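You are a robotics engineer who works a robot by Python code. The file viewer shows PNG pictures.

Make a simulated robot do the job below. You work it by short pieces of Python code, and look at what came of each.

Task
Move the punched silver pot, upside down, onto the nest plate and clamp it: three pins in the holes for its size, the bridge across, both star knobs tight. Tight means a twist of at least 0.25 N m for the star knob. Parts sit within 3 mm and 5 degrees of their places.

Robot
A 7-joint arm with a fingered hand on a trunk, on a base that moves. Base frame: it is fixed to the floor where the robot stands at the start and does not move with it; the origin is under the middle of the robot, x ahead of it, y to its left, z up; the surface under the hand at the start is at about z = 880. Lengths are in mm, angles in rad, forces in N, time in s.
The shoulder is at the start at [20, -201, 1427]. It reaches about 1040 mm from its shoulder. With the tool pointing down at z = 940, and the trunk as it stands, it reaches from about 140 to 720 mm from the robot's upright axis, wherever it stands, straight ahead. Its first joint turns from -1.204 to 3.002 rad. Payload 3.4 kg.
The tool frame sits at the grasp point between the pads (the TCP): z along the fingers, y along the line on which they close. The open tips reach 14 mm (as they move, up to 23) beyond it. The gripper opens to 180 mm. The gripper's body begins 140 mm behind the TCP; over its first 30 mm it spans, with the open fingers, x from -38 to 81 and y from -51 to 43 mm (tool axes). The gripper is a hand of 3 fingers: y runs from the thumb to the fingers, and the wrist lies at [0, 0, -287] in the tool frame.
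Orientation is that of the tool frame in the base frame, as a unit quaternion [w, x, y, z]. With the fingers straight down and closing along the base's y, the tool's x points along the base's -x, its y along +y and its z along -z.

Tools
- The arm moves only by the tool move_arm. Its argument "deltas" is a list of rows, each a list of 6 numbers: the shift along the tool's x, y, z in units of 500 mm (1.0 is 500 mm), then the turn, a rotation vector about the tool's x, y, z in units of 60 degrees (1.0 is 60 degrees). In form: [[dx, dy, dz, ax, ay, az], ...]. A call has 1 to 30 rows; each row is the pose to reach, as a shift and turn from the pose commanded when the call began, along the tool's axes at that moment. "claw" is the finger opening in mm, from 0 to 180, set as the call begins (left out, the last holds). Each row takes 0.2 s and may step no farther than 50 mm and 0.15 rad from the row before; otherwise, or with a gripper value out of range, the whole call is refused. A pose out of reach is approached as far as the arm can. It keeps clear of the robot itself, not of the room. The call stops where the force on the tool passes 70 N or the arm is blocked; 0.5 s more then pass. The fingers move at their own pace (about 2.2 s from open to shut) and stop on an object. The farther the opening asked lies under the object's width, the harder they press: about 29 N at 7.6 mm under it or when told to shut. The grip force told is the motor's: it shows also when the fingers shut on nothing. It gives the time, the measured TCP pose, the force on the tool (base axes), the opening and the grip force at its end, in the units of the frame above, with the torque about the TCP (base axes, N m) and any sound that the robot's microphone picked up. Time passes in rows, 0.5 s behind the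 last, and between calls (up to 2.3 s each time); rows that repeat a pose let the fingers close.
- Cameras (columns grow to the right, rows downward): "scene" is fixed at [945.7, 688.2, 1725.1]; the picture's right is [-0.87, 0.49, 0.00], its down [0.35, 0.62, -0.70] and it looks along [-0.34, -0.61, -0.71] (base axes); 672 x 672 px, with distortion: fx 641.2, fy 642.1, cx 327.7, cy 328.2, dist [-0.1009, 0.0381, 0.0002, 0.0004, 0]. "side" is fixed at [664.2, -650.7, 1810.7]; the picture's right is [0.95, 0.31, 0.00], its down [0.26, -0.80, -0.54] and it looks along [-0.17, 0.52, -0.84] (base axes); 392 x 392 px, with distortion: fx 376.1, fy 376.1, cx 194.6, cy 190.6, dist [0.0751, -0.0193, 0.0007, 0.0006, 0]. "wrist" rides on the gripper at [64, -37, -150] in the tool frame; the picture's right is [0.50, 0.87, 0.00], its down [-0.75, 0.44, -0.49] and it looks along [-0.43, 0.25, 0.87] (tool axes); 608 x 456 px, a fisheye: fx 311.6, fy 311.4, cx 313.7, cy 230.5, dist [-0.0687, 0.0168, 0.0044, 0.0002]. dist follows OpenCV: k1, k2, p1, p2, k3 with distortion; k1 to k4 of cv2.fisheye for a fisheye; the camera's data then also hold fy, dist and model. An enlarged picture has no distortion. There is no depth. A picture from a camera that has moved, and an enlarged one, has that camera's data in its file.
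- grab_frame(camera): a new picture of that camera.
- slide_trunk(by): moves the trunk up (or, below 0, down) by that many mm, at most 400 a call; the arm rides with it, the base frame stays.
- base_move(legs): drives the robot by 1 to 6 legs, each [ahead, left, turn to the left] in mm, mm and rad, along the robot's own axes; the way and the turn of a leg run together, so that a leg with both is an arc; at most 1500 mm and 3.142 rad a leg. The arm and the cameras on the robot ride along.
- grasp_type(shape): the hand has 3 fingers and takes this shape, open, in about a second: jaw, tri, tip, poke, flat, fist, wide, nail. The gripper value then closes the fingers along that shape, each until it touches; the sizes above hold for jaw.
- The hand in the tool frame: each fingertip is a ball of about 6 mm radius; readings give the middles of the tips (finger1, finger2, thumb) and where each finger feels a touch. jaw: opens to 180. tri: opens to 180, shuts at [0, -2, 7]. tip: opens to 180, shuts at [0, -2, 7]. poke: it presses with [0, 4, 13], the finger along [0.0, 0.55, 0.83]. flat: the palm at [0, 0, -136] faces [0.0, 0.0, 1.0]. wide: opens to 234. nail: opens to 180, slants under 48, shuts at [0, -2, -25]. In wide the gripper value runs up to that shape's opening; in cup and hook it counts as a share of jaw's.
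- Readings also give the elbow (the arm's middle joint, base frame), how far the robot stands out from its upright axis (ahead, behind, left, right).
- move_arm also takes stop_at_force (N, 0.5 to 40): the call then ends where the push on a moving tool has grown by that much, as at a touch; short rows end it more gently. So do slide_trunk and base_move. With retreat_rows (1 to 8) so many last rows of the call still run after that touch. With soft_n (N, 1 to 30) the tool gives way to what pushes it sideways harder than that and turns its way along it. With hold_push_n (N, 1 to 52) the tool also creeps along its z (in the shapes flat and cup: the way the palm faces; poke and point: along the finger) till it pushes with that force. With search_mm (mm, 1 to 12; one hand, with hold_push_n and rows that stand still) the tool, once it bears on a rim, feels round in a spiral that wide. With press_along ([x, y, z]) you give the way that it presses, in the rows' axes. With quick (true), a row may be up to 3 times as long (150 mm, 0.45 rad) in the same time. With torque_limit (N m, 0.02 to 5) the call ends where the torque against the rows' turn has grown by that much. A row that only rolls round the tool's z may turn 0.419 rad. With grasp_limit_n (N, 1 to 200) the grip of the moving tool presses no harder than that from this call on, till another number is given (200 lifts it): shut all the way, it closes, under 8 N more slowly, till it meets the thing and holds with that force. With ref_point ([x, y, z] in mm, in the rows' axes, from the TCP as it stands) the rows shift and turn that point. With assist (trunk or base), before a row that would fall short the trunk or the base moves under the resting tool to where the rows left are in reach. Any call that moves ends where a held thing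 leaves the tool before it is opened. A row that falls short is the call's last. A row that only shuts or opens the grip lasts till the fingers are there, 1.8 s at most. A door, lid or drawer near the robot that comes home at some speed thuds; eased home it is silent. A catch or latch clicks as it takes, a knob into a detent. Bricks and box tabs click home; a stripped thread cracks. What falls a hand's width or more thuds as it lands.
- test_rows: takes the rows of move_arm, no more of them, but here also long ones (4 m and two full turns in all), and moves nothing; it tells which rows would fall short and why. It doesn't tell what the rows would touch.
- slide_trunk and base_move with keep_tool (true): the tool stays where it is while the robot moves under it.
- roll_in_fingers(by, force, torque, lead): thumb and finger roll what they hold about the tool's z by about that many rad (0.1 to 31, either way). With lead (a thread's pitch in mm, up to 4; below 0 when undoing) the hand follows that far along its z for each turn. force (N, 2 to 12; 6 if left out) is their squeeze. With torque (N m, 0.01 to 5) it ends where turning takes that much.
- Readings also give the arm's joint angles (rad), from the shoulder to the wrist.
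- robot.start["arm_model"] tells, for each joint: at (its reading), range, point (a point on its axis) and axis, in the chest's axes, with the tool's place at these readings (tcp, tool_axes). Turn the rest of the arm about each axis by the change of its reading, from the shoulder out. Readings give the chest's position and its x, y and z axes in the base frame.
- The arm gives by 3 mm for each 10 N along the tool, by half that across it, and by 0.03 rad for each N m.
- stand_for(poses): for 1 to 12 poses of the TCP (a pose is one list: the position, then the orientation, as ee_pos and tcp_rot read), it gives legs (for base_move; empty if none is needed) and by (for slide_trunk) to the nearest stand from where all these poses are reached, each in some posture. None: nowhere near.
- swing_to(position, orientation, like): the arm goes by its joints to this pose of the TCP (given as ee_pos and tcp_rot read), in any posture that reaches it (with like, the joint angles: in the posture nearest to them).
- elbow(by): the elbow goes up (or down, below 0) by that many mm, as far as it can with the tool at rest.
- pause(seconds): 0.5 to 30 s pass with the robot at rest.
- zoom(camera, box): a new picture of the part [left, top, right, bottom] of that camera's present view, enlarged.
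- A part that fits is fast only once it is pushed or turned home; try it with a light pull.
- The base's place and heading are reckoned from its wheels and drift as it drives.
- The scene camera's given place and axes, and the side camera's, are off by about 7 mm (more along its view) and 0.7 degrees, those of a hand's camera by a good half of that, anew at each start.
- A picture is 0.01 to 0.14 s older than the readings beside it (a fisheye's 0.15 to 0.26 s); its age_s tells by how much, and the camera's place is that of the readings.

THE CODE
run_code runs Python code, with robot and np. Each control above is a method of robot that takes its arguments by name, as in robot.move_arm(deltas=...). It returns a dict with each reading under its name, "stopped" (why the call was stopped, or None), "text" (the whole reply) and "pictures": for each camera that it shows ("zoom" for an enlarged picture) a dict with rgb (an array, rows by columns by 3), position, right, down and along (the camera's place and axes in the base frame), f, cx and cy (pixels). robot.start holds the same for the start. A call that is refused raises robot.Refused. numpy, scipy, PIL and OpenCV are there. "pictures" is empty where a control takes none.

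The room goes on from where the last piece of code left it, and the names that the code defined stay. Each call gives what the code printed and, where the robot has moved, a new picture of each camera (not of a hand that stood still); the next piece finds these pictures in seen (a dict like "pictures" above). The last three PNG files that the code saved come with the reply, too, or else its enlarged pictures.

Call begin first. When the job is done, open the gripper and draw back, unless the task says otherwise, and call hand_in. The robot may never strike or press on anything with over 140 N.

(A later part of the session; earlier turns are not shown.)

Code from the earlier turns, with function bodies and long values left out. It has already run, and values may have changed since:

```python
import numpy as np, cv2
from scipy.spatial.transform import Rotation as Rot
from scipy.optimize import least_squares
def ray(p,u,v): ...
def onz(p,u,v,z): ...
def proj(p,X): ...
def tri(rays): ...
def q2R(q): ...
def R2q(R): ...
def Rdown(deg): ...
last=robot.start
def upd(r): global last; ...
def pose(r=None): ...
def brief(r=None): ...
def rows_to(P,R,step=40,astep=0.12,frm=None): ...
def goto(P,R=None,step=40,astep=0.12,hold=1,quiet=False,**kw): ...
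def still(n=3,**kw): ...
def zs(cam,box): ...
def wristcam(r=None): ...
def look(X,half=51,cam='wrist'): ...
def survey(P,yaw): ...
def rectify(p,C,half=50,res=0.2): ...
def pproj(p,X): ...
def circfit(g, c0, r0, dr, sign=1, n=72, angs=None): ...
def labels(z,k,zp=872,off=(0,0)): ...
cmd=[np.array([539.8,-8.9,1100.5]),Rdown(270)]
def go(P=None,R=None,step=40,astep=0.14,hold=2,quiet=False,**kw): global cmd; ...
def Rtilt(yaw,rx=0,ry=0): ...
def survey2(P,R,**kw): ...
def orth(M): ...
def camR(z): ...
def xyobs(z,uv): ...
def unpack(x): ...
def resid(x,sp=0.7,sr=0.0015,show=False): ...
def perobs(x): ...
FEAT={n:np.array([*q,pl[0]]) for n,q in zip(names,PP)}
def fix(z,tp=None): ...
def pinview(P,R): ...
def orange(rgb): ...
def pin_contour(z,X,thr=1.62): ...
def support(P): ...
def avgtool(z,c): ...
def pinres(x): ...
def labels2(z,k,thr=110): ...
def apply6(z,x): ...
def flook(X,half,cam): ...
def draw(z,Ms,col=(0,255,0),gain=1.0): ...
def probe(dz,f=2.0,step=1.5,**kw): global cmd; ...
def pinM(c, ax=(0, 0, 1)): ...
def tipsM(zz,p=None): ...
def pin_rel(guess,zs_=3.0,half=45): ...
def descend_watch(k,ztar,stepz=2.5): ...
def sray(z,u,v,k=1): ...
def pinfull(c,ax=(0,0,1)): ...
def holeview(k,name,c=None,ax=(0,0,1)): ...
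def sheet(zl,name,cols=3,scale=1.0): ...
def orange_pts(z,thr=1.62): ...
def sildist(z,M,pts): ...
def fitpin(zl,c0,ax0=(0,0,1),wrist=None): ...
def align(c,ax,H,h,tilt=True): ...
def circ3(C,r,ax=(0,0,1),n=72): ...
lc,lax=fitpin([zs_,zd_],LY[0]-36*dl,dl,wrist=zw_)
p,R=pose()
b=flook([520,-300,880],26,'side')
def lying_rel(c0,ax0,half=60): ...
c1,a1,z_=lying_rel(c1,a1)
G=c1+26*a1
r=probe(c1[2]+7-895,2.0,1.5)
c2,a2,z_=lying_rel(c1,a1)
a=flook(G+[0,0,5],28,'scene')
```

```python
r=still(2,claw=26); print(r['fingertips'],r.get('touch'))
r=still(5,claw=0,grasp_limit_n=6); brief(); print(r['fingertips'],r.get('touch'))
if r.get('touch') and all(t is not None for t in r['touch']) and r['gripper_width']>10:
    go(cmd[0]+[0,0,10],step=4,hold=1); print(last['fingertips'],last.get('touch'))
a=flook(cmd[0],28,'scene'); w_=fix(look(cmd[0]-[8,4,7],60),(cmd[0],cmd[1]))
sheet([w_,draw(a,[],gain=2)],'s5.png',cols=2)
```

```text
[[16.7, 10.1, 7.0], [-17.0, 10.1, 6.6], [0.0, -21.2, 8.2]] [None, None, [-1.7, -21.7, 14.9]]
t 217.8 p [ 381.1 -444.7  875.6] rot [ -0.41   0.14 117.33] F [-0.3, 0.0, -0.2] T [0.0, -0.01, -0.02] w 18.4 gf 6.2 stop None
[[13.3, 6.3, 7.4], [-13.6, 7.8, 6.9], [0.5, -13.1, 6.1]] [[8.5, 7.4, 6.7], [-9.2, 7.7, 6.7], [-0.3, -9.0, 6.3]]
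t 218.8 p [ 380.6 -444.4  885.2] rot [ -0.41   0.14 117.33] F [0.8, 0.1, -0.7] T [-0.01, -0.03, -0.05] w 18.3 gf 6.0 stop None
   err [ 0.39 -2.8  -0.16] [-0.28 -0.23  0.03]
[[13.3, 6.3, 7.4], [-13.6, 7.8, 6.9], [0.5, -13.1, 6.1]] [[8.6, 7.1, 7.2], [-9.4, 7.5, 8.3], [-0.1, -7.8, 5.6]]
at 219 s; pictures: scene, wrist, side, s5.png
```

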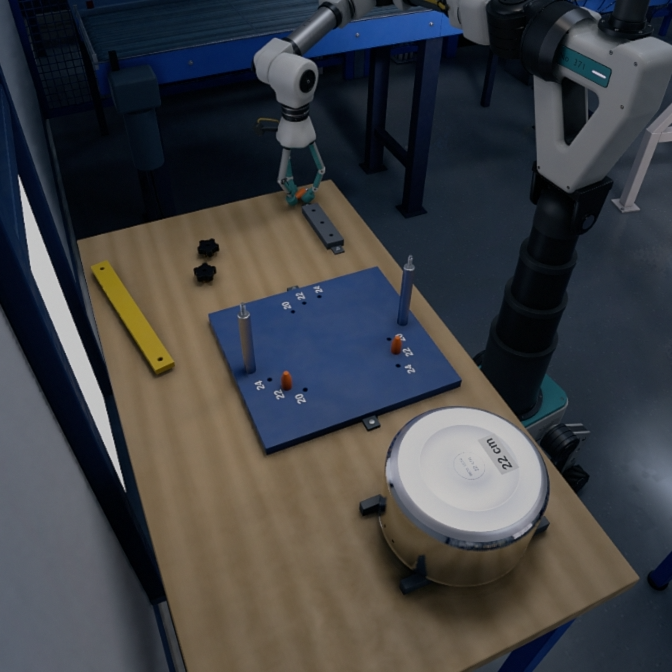

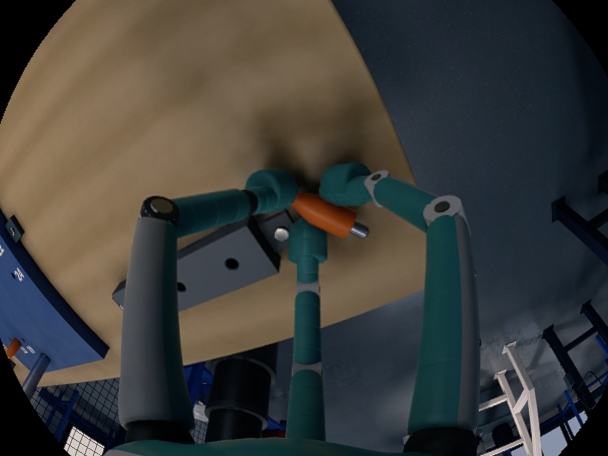

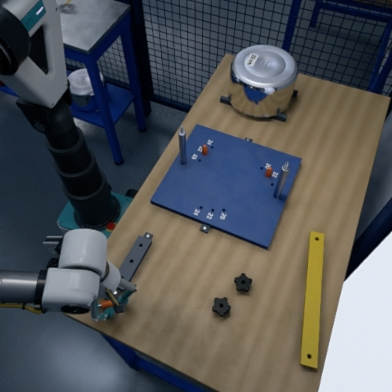

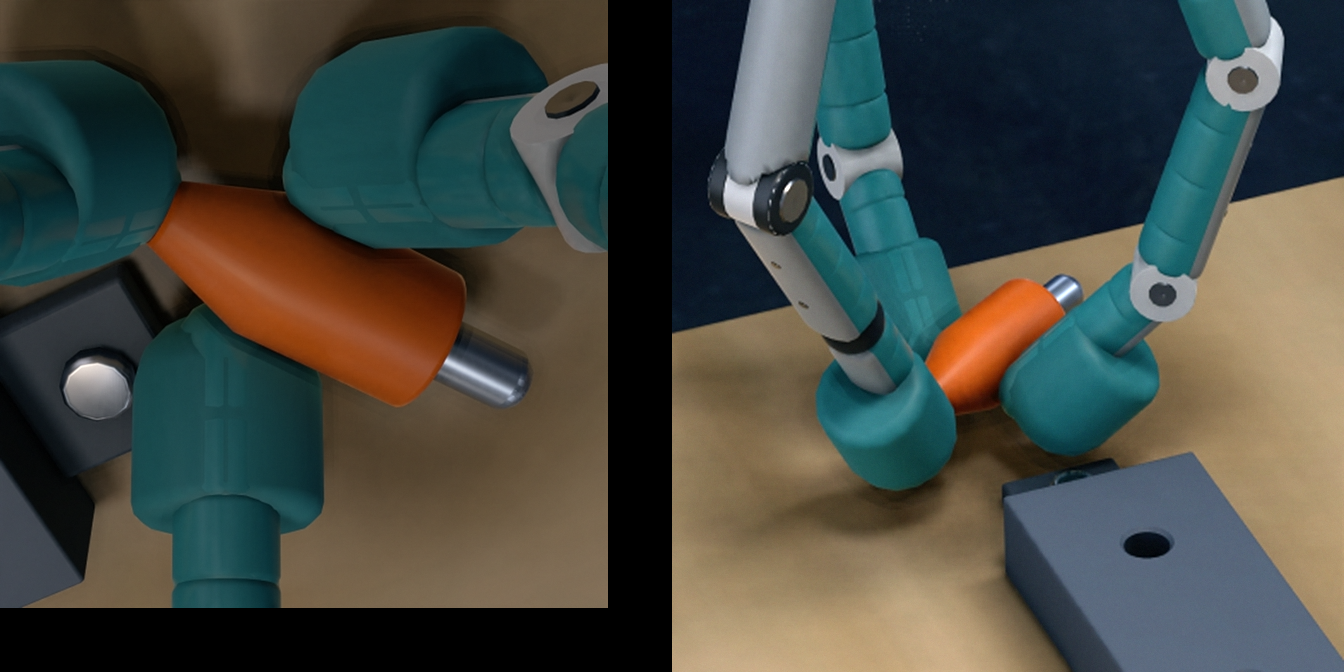

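```python
go([395,-443,903],step=10,hold=0,quiet=True)
go([470,-420,903],step=25,hold=0,quiet=True)
go([510,-310,890],Rdown(270),step=25,astep=0.148,hold=0); print(last['fingertips'],last.get('touch'))
r=probe(-16,1.5,2.0); print(r['fingertips'],r.get('touch'))
w1=fix(look(cmd[0]+[8,0,-7],60),(cmd[0],cmd[1])); a=flook(cmd[0],28,'scene')
sheet([w1,draw(a,[],gain=2)],'s5.png',cols=2)
```

```text
t 225.8 p [ 511.  -312.8  890.7] rot [  0.25  -0.25 -90.  ] F [-0.7, -0.8, 0.9] T [-0.01, 0.02, 0.01] w 18.3 gf 6.0 stop None
   err [ 1.  -2.8  0.7] [ 0.   -0.32  0.  ]
[[13.6, 8.2, 6.1], [-12.3, 7.9, 7.5], [0.5, -13.1, 6.1]] [[9.3, 8.3, 7.2], [-8.8, 7.4, 7.5], [0.1, -8.0, 5.8]]
t 228.6 p [ 510.2 -312.2  873.9] rot [  0.25  -0.38 -90.  ] F [0.6, 0.4, 0.9] T [-0.01, -0.01, -0.02] w 18.1 gf 5.9 stop stopped in row 8: the force on the tool changed by as much as was asked; the commanded pose now lies on the row's line, as far along as the tool got
[[13.6, 8.2, 6.1], [-12.3, 7.9, 7.5], [0.5, -13.1, 6.1]] [[8.7, 8.6, 6.6], [-9.6, 8.1, 6.5], [-0.3, -8.3, 7.1]]
at 229 s; pictures: scene, wrist, side, s5.png
```

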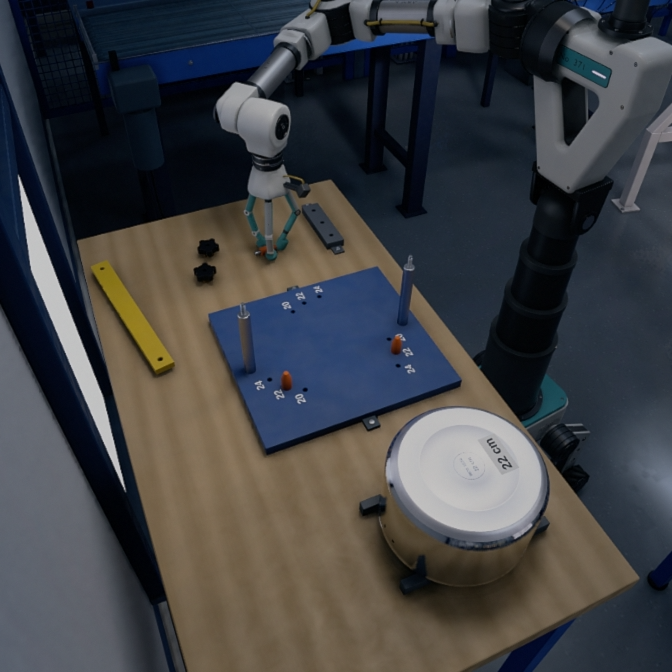

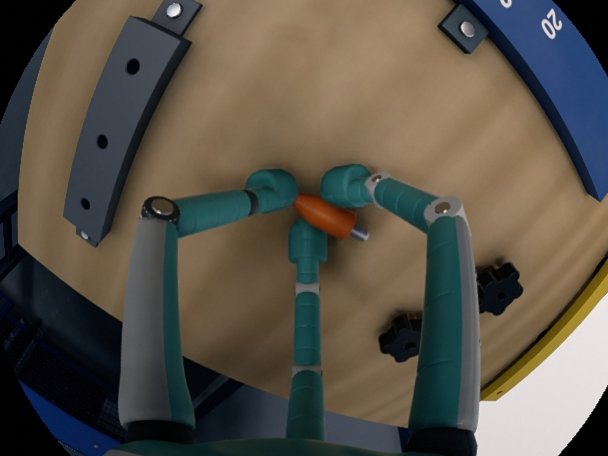

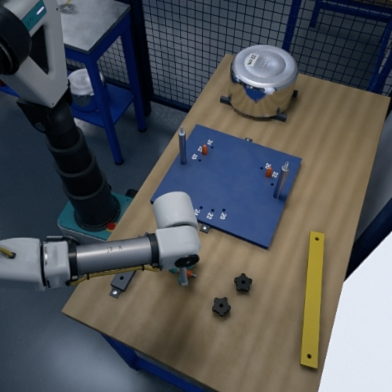

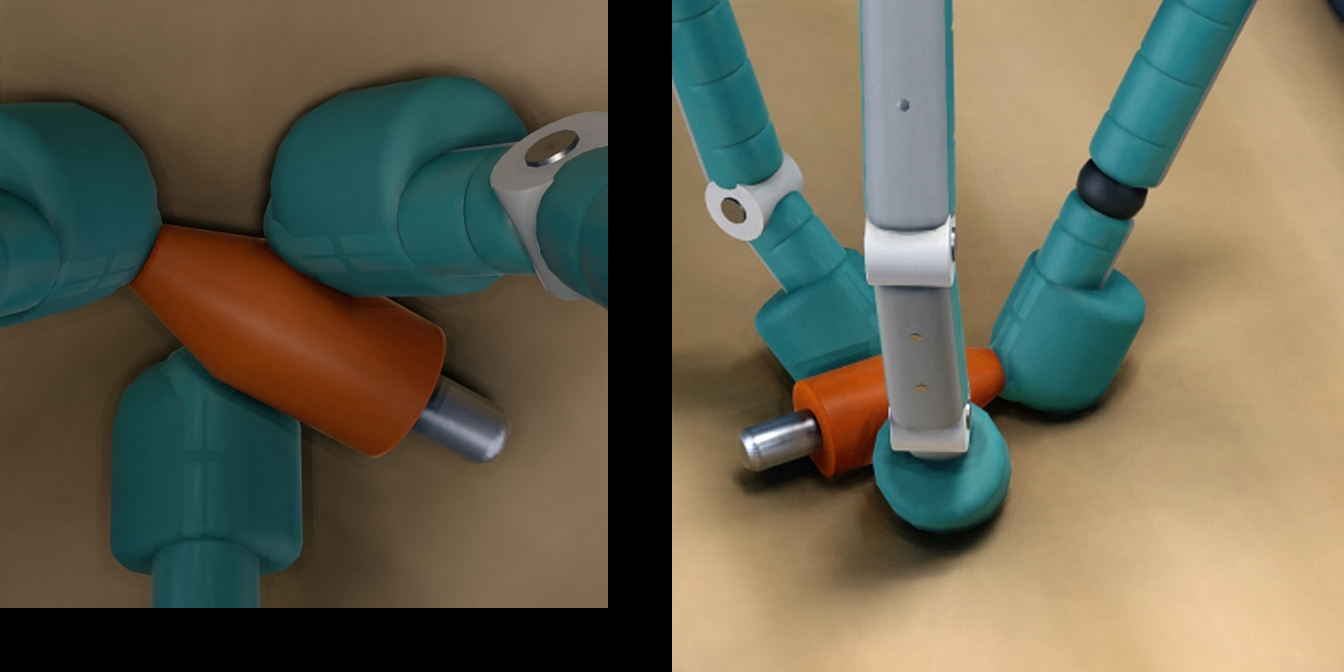

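```python
go(cmd[0]+[0,0,0.7],hold=0,quiet=True)
r=still(2,claw=25); r=still(4,claw=36); brief()
go(cmd[0]+[0,0,30],step=6,hold=0,quiet=True)
go([510,-310,950],Rdown(90),astep=0.148,quiet=True,claw=60)
c0=np.array([538,-312,870.5])
a=flook(c0-[10,0,0],24,'scene'); b=flook(c0-[10,0,0],18,'side'); w_=fix(look(c0-[10,0,0],60),(cmd[0],cmd[1]))
lc,lax=fitpin([a],c0,[-1,0,0],wrist=w_); print(lc,lax)
c1,a1,z_=lying_rel(np.array([*lc[:2],868.5]),lax)
sheet([draw(a,[pinfull(lc,lax)],gain=2),cv2.resize(b['rgb'],(672,672)),draw(z_,[pinfull(c1,a1)])],'s5.png')
```

```text
t 231.4 p [ 511.3 -312.4  875.7] rot [  0.25  -0.38 -90.  ] F [0.6, 0.3, -0.7] T [0.0, 0.0, 0.0] w 37.1 gf 0.0 stop None
body base [ 535.52 -318.86  863.31] axis deg [-57.29   0.74] stem end [ 549.52 -319.04  863.21] tool off [-3.35 -8.58 -5.05] inl 0.98
[ 535.52 -318.86  863.31] [-1.    0.01  0.01]
lying (cmd frame) [ 538.83 -310.29  868.47] 179.13459599080295 vs guess [ 3.31  8.57 -0.03]
at 238 s; pictures: scene, wrist, side, s5.png
```

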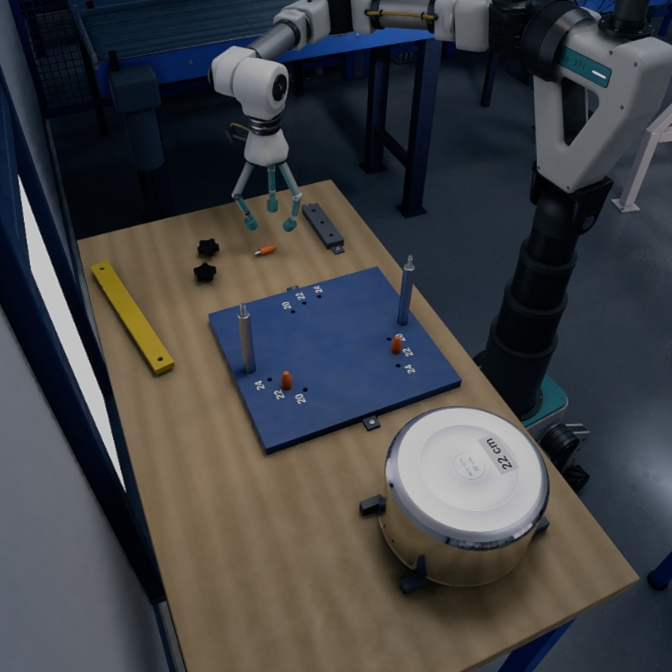

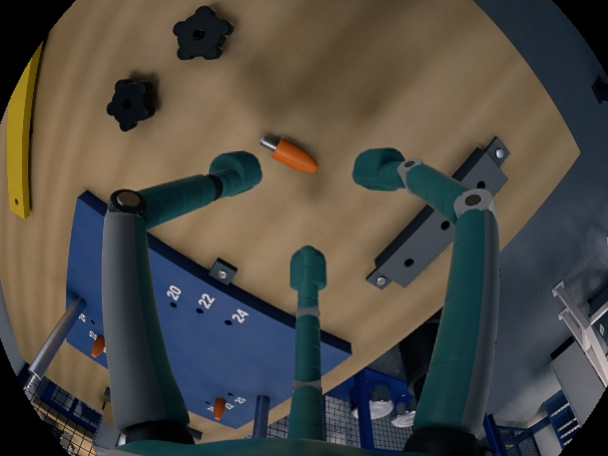

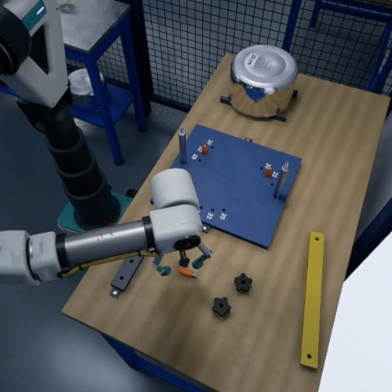

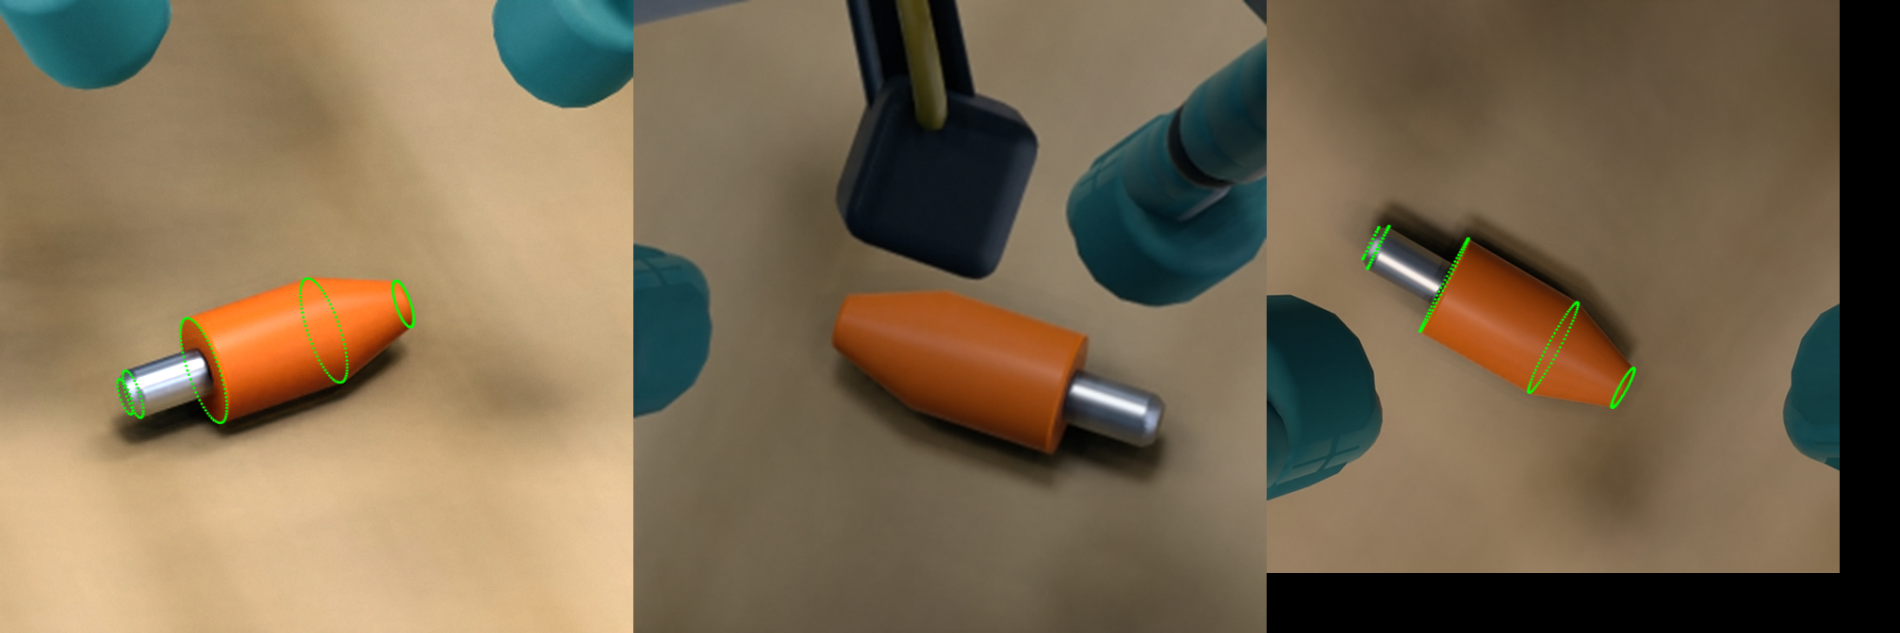

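```python
Rg=Rot.from_euler('z',-0.9,degrees=True).as_matrix()@Rtilt(90,0,-48)
G=c1+19.1*a1
go([G[0],G[1],912],Rg,step=15,astep=0.1,hold=3,claw=33); print(last['joint angles'])
c1,a1,z_=lying_rel(c1,a1); G=c1+19.1*a1
go([G[0],G[1],894],step=5,hold=2,quiet=True)
c1,a1,z_=lying_rel(c1,a1); G=c1+19.1*a1
go([G[0],G[1],893],step=5,hold=1,quiet=True)
r=probe(-18,2.0,1.0); print(r.get('touch'),r['fingertips'])
c2,a2,z_=lying_rel(c1,a1); print('in tool',cmd[1].T@(c2-cmd[0]),cmd[1].T@a2)
print('tips rel pin base',np.array(r['fingertips'])@cmd[1].T+cmd[0]-c2)
a=flook(G+[0,0,8],28,'scene'); b=flook(G+[0,0,8],20,'side')
sheet([draw(z_,[pinfull(c2,a2)]+tipsM(z_)),draw(a,[],gain=2),cv2.resize(b['rgb'],(672,672))],'s5.png')
```

```text
t 240.7 p [ 520.9 -312.   912.9] rot [-37.74 -37.22  83.55] F [-0.8, 0.0, 0.3] T [0.0, 0.01, 0.0] w 32.9 gf 0.0 stop None
   err [ 1.17 -1.99  0.9 ] [-0.03 -0.06  0.18]
[1.073, 1.386, -1.47, 2.264, -2.744, 0.935, 1.306]
lying (cmd frame) [ 538.68 -309.74  868.04] 179.05508437396728 vs guess [-0.14  0.55 -0.43]
lying (cmd frame) [ 538.85 -310.4   867.27] 179.21874484060328 vs guess [ 0.17 -0.66 -0.78]
t 246.6 p [ 520.9 -310.7  879.7] rot [-37.89 -37.11  83.46] F [0.9, 0.2, 0.6] T [0.03, -0.01, 0.04] w 33.7 gf 0.0 stop stopped in row 17: the force on the tool changed by as much as was asked; the commanded pose now lies on the row's line, as far along as the tool got
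[[18.4, 13.7, 13.8], [-18.1, 13.1, 14.2], None] [[20.2, 11.2, 6.9], [-19.9, 11.1, 7.1], [-0.1, -23.8, 6.3]]
lying (cmd frame) [ 538.74 -309.67  868.38] 179.1005444290294 vs guess [-0.11  0.73  1.12]
in tool [-0.77 -4.29 21.68] [ 0.    0.67 -0.74]
tips rel pin base [[-21.67 -20.63  -1.62]
 [-20.82  19.46  -1.68]
 [  1.62  -0.69  24.79]]
at 247 s; pictures: scene, wrist, side, s5.png
```

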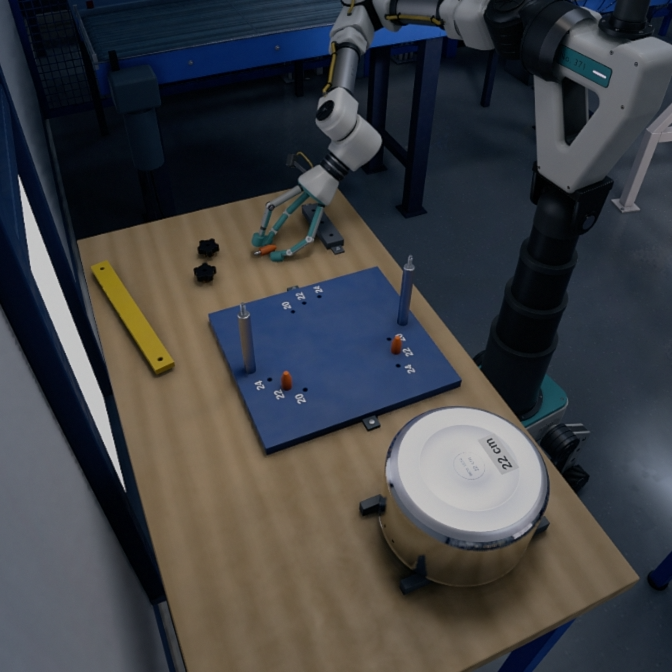

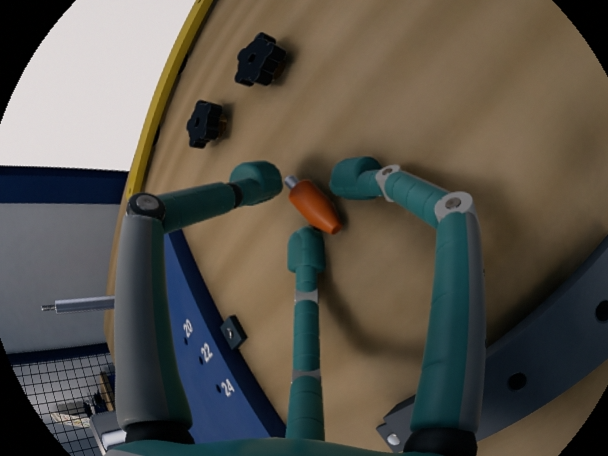

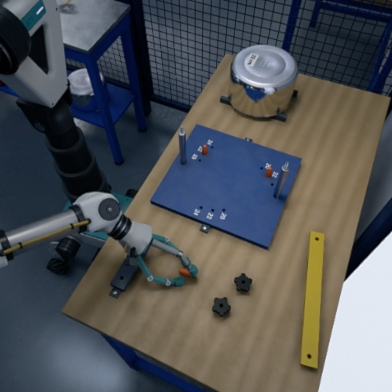

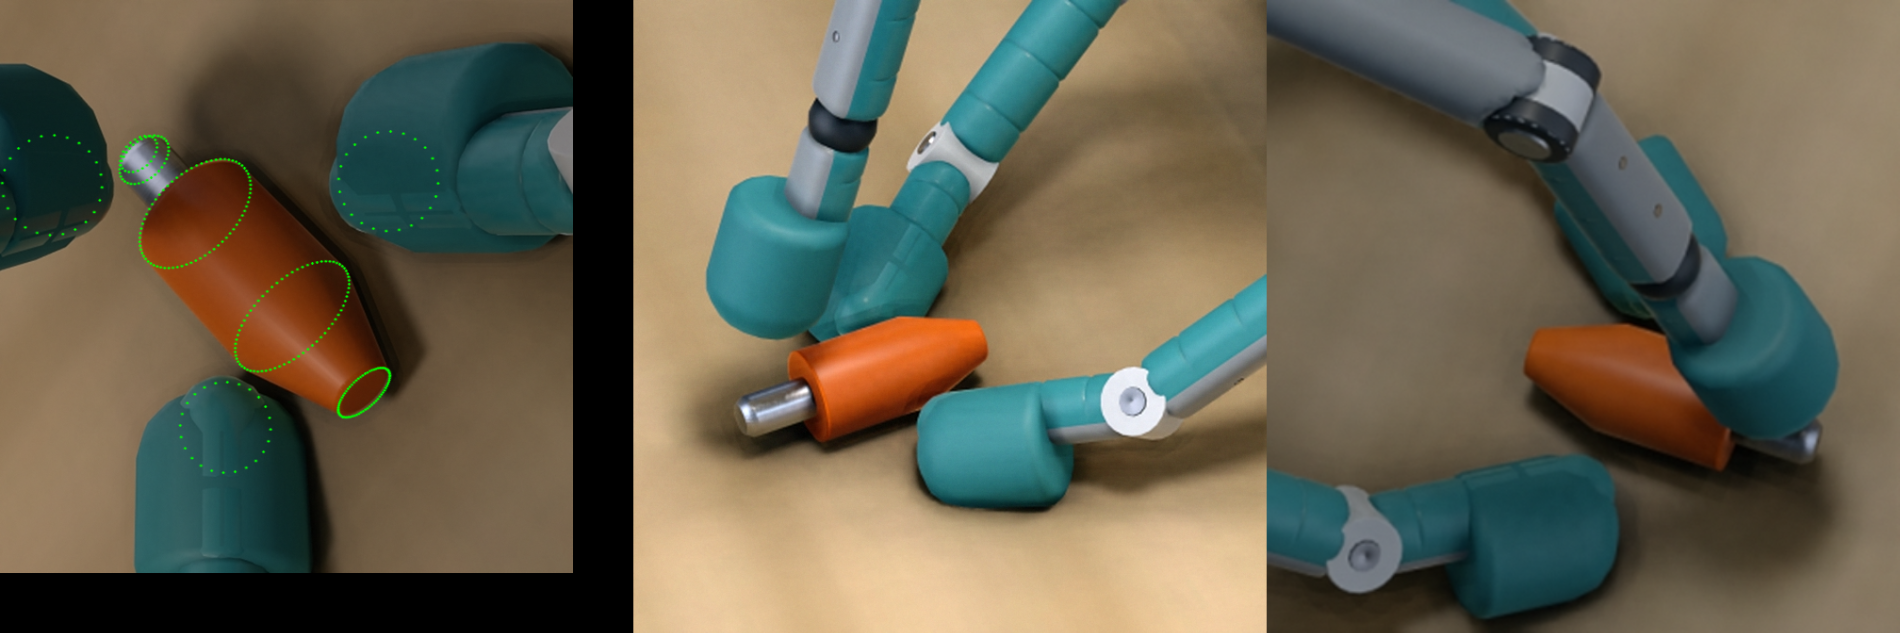

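```python
go(cmd[0]+[0,0.6,0.5],claw=24,hold=3); print(last['fingertips'],last.get('touch'))
r=probe(-5,2.0,0.7); print(r.get('touch'),r['fingertips'])
c2,a2,z_=lying_rel(c2,a2)
print('tips rel pin base',np.array(r['fingertips'])@cmd[1].T+cmd[0]-c2)
go(cmd[0]+[0,0,-0.8],claw=0,grasp_limit_n=5,hold=4); print(last['fingertips'],last.get('touch'))
a=flook(G+[0,0,8],28,'scene'); b=flook(G+[0,0,8],20,'side'); z_=fix(look(G,60),(cmd[0],cmd[1]))
sheet([draw(z_,[pinfull(c2,a2)]+tipsM(z_)),draw(a,[],gain=2),cv2.resize(b['rgb'],(672,672))],'s5.png')
```

```text
t 248.1 p [ 521.  -310.7  879.6] rot [-37.89 -37.11  83.46] F [0.2, 0.0, -0.2] T [0.01, 0.0, -0.03] w 24.6 gf 0.0 stop None
   err [ 1.25 -1.16 -0.6 ] [-0.15 -0.09  0.04]
[[15.9, 8.6, 7.1], [-15.9, 9.1, 7.4], [0.3, -18.0, 7.2]] None
t 249.9 p [ 520.1 -312.4  878.2] rot [-37.89 -37.11  83.46] F [0.7, -0.2, 1.2] T [0.02, -0.01, -0.01] w 23.7 gf 0.0 stop stopped in row 7: the force on the tool changed by as much as was asked; the commanded pose now lies on the row's line, as far along as the tool got
[[13.5, 11.1, 13.9], [-13.4, 11.2, 13.3], None] [[14.6, 7.6, 7.2], [-16.1, 8.2, 6.8], [0.3, -18.0, 7.2]]
lying (cmd frame) [ 539.57 -309.52  868.56] 179.65825916436344 vs guess [0.83 0.15 0.18]
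tips rel pin base [[-19.78 -14.62  -0.82]
 [-20.    16.08  -1.  ]
 [ -2.43  -0.59  18.2 ]]
t 251.8 p [ 520.  -312.8  876.4] rot [-37.89 -37.11  83.46] F [-0.1, -0.3, 1.5] T [0.02, -0.01, 0.02] w 17.7 gf 5.2 stop None
   err [ 0.25 -3.26 -1.  ] [-0.15 -0.09  0.04]
[[13.5, 5.8, 6.6], [-13.0, 4.9, 7.0], [0.2, -12.1, 5.5]] [[9.2, 6.2, 6.9], [-9.3, 5.5, 7.4], [-0.9, -8.7, 9.1]]
at 252 s; pictures: scene, wrist, side, s5.png
```

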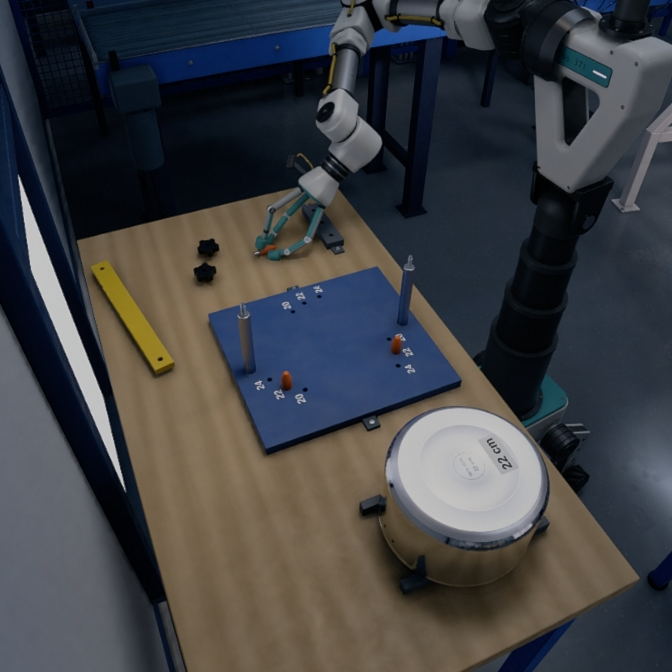

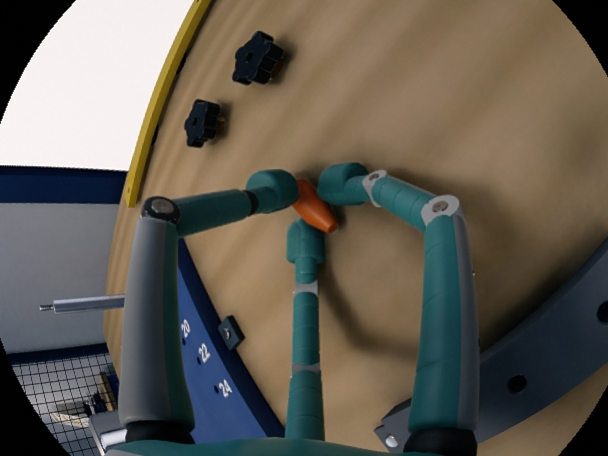

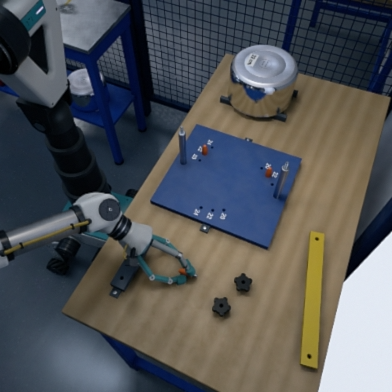

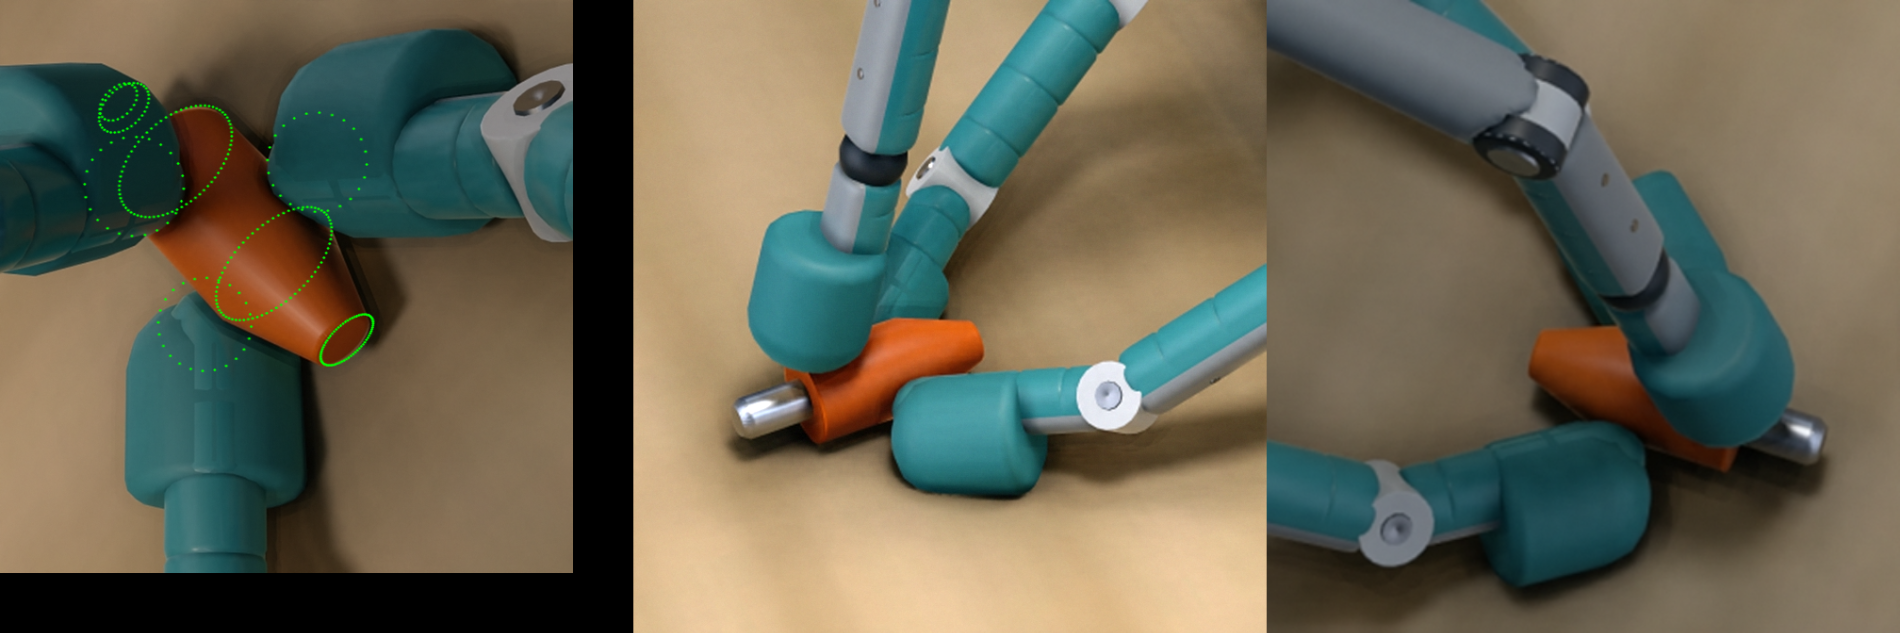

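```python
def inhand(c0,ax0,half=28):
    m=np.array(c0)+12*np.array(ax0)
    a=flook(m,half,'scene'); b=flook(m,half*0.7,'side'); w_=fix(look(m,55),(cmd[0],cmd[1]))
    ok=[]
    for z_ in (a,b):
        try:
            if len(orange_pts(z_))>25: ok.append(z_)
        except Exception: pass
    c,ax=fitpin(ok,c0,ax0,wrist=w_)
    ct,at=cmd[1].T@(c-cmd[0]),cmd[1].T@ax
    print('  in tool',ct,at,'angle to tool',round(np.degrees(np.arccos(-at[2])),1))
    Ms=[pinfull(c,ax)]
    return c,ax,ct,at,[draw(a,Ms,gain=2),cv2.resize(draw(b,Ms,gain=1.3),(672,672)),w_['rgb']]
r=still(2,claw=0,grasp_limit_n=10)
go(cmd[0]+[0,0,10],step=2.5,hold=1); print(last['fingertips'],last.get('touch'))
c,ax,ct,at,im1=inhand(c2+[0,-2,11],a2)
r=upd(robot.pause(seconds=2)); print(last['fingertips'],last.get('touch'))
c,ax,ct,at,im2=inhand(c,ax)
sheet(im1+im2,'s5.png')
```

```text
t 253.8 p [ 520.5 -313.9  886.8] rot [-37.89 -37.11  83.46] F [0.4, 0.2, -0.3] T [-0.03, -0.01, 0.02] w 17.0 gf 10.3 stop None
   err [ 0.75 -4.36 -0.6 ] [-0.15 -0.09  0.04]
[[11.6, 6.0, 6.7], [-12.7, 6.8, 7.1], [0.1, -8.7, 4.9]] [[7.9, 7.8, 6.7], [-8.7, 7.6, 6.5], [0.7, -6.0, 7.9]]
body base [ 539.03 -311.11  876.81] axis deg [-56.85   0.33] stem end [ 552.92 -311.19  875.07] tool off [ 0.36 -1.83  0.42] inl 0.87
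  in tool [ 1.27 -5.04 21.43] [ 0.01  0.57 -0.82] angle to tool 34.9
[[11.7, 7.4, 7.2], [-12.7, 6.8, 7.1], [0.2, -8.7, 6.1]] [[9.1, 7.0, 7.5], [-9.5, 7.3, 6.7], [-0.7, -4.8, 8.2]]
body base [ 539.06 -310.79  876.35] axis deg [-56.69   0.52] stem end [ 552.91 -310.92  874.32] tool off [ 0.3  -1.71  1.49] inl 0.85
  in tool [ 0.95 -4.71 21.75] [ 0.01  0.55 -0.83] angle to tool 33.7
at 256 s; pictures: scene, wrist, side, s5.png
```

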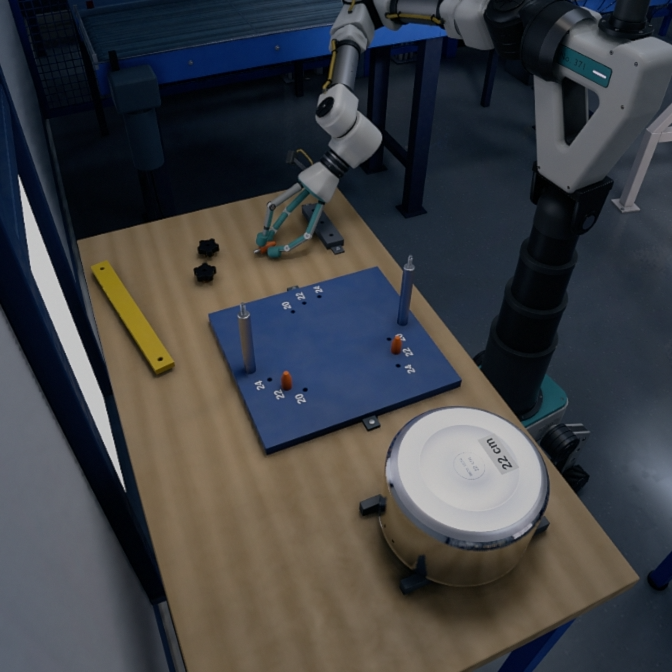

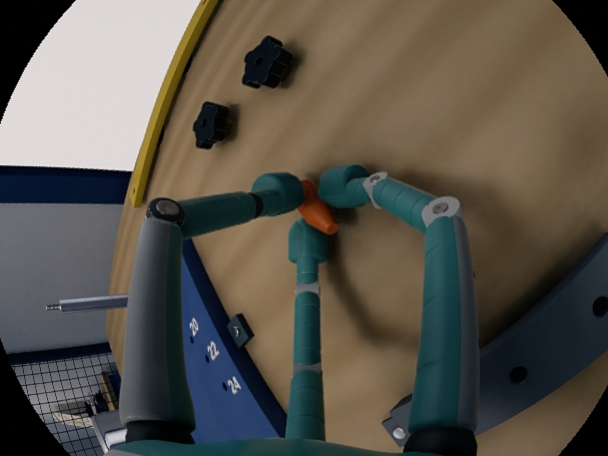

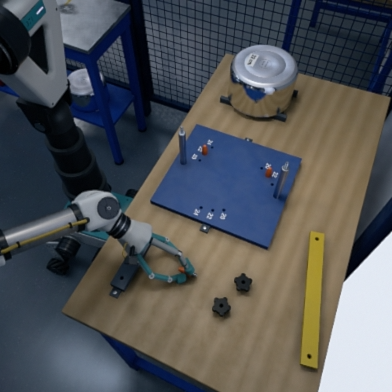

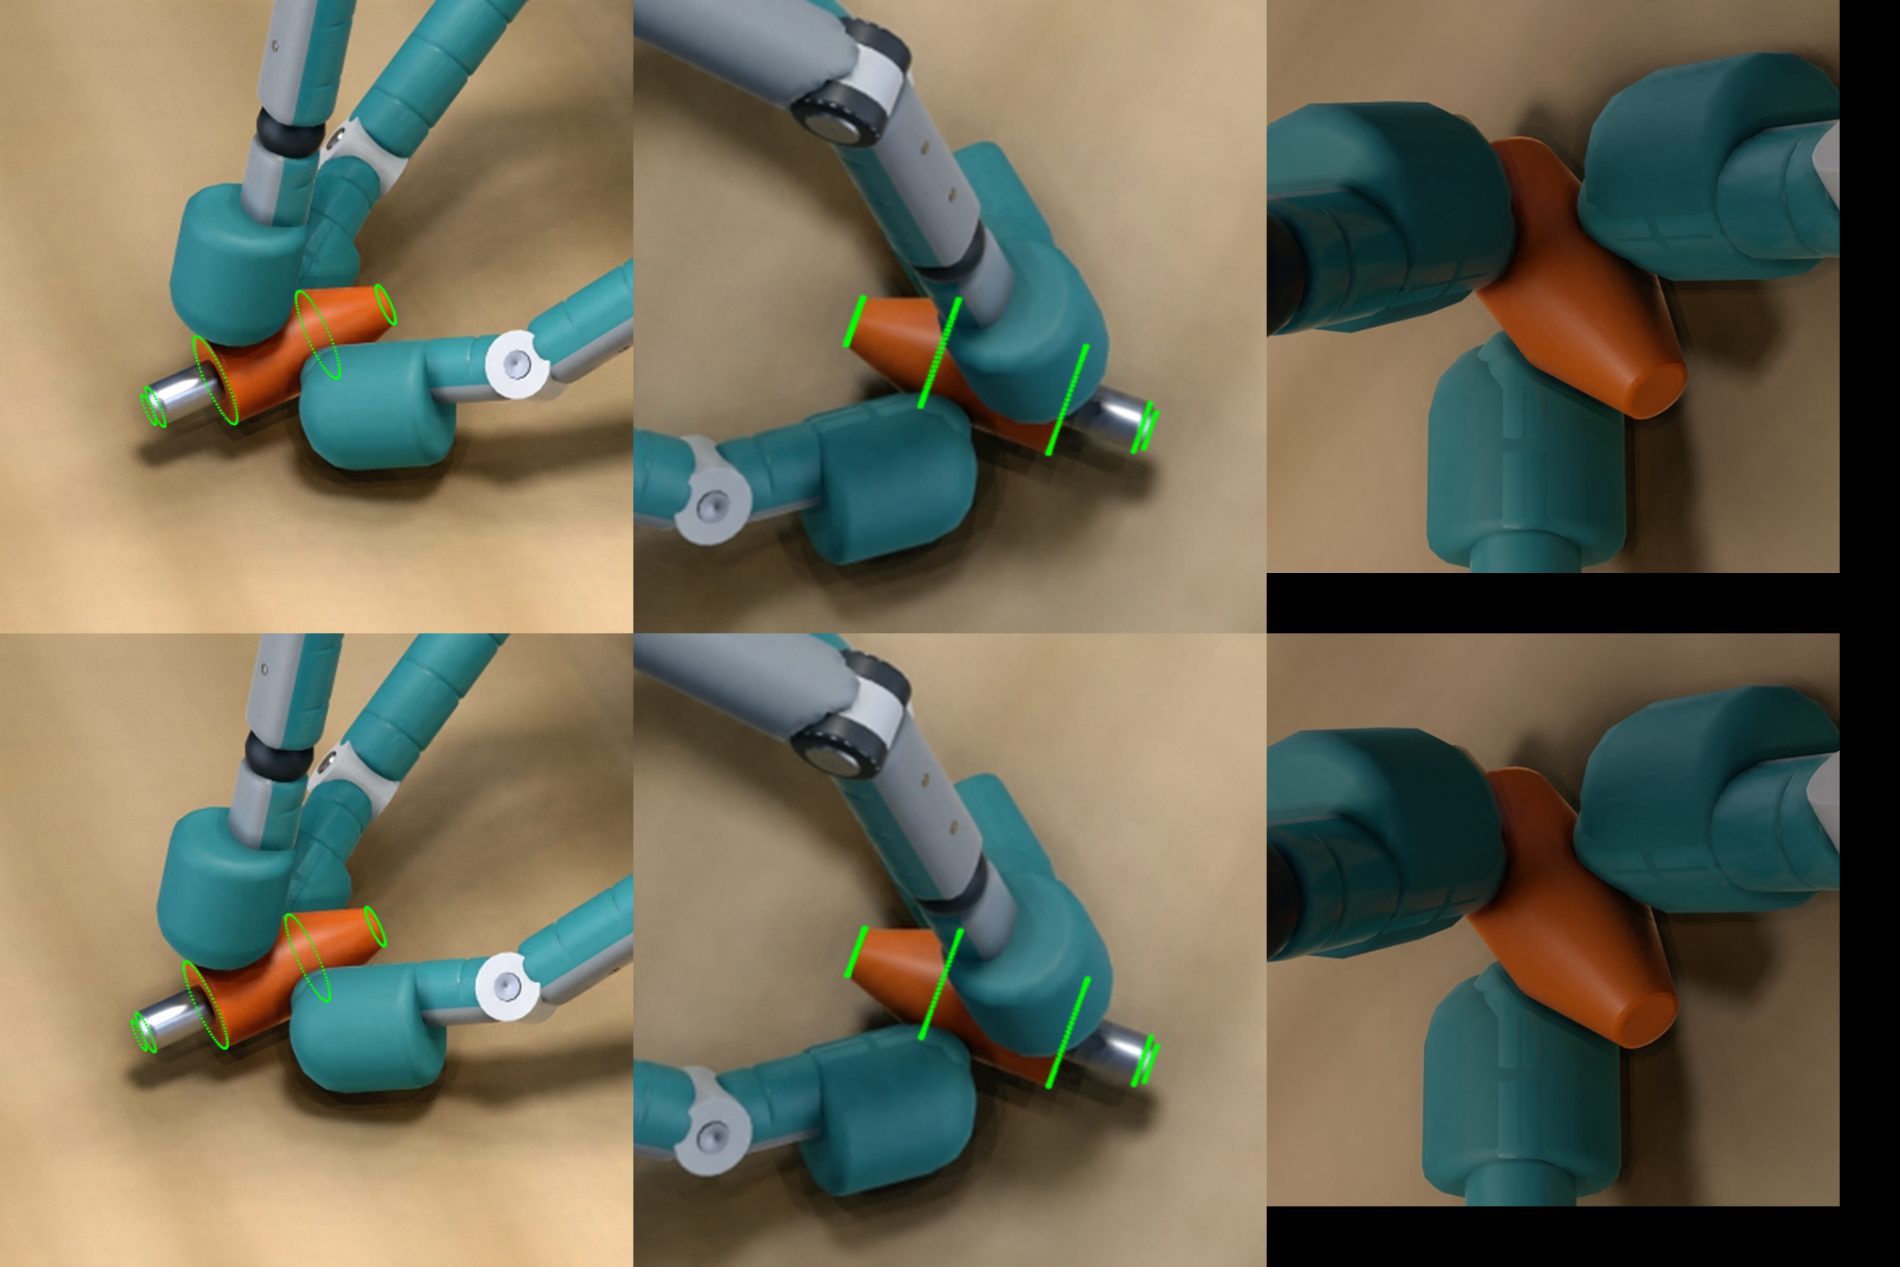

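```python
Rn=Rtilt(0,32,0); print(Rn@at)
Pn=FEAT['Ha']+[0,0,14+14]-Rn@ct
t=robot.test_rows(deltas=rows_to(Pn+[0,-50,20],Rn,frm=cmd)); print(t['text'])
go(cmd[0]+[0,10,45],step=15,hold=0,quiet=True)
go(Pn+[0,-50,20],Rn,step=30,astep=0.14,hold=0,quiet=True)
go(Pn,Rn,step=20,hold=2); print(last['fingertips'],last.get('touch'),last['joint angles'])
c,ax,ct,at,im1=inhand(cmd[0]+cmd[1]@ct,cmd[1]@at,24)
print('stem - hole',c-14*ax-FEAT['Ha'])
sheet(im1,'s5.png')
```

```text
[-0.01  0.03  1.  ]
every row is in reach
fingertips at the last pose, as now bent (base frame): [[526.0, -167.0, 948.0], [551.0, -167.0, 948.0], [538.0, -181.0, 940.0]]
t 261.9 p [ 537.1 -126.9  929.1] rot [31.91 -0.23  0.12] F [0.2, 0.7, -1.2] T [0.06, -0.02, 0.03] w 16.3 gf 9.8 stop None
   err [-0.58 -3.58 -1.48] [-0.09 -0.25  0.05]
[[11.7, 7.4, 7.2], [-13.3, 7.1, 7.1], [0.2, -8.7, 6.1]] [[8.8, 6.2, 6.7], [-9.6, 6.9, 6.7], [0.5, -4.8, 7.9]] [1.052, 0.927, -1.196, 1.55, -1.393, 1.215, 2.037]
body base [ 532.91 -126.12  900.22] axis deg [-1.25  1.14] stem end [ 533.21 -126.39  886.23] tool off [ -6.07 -12.52  -8.38] inl 0.97
  in tool [  4.77 -18.46  24.27] [ 0.02  0.55 -0.84] angle to tool 33.2
stem - hole [ -3.52 -10.6    4.59]
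at 262 s; pictures: scene, wrist, side, s5.png
```

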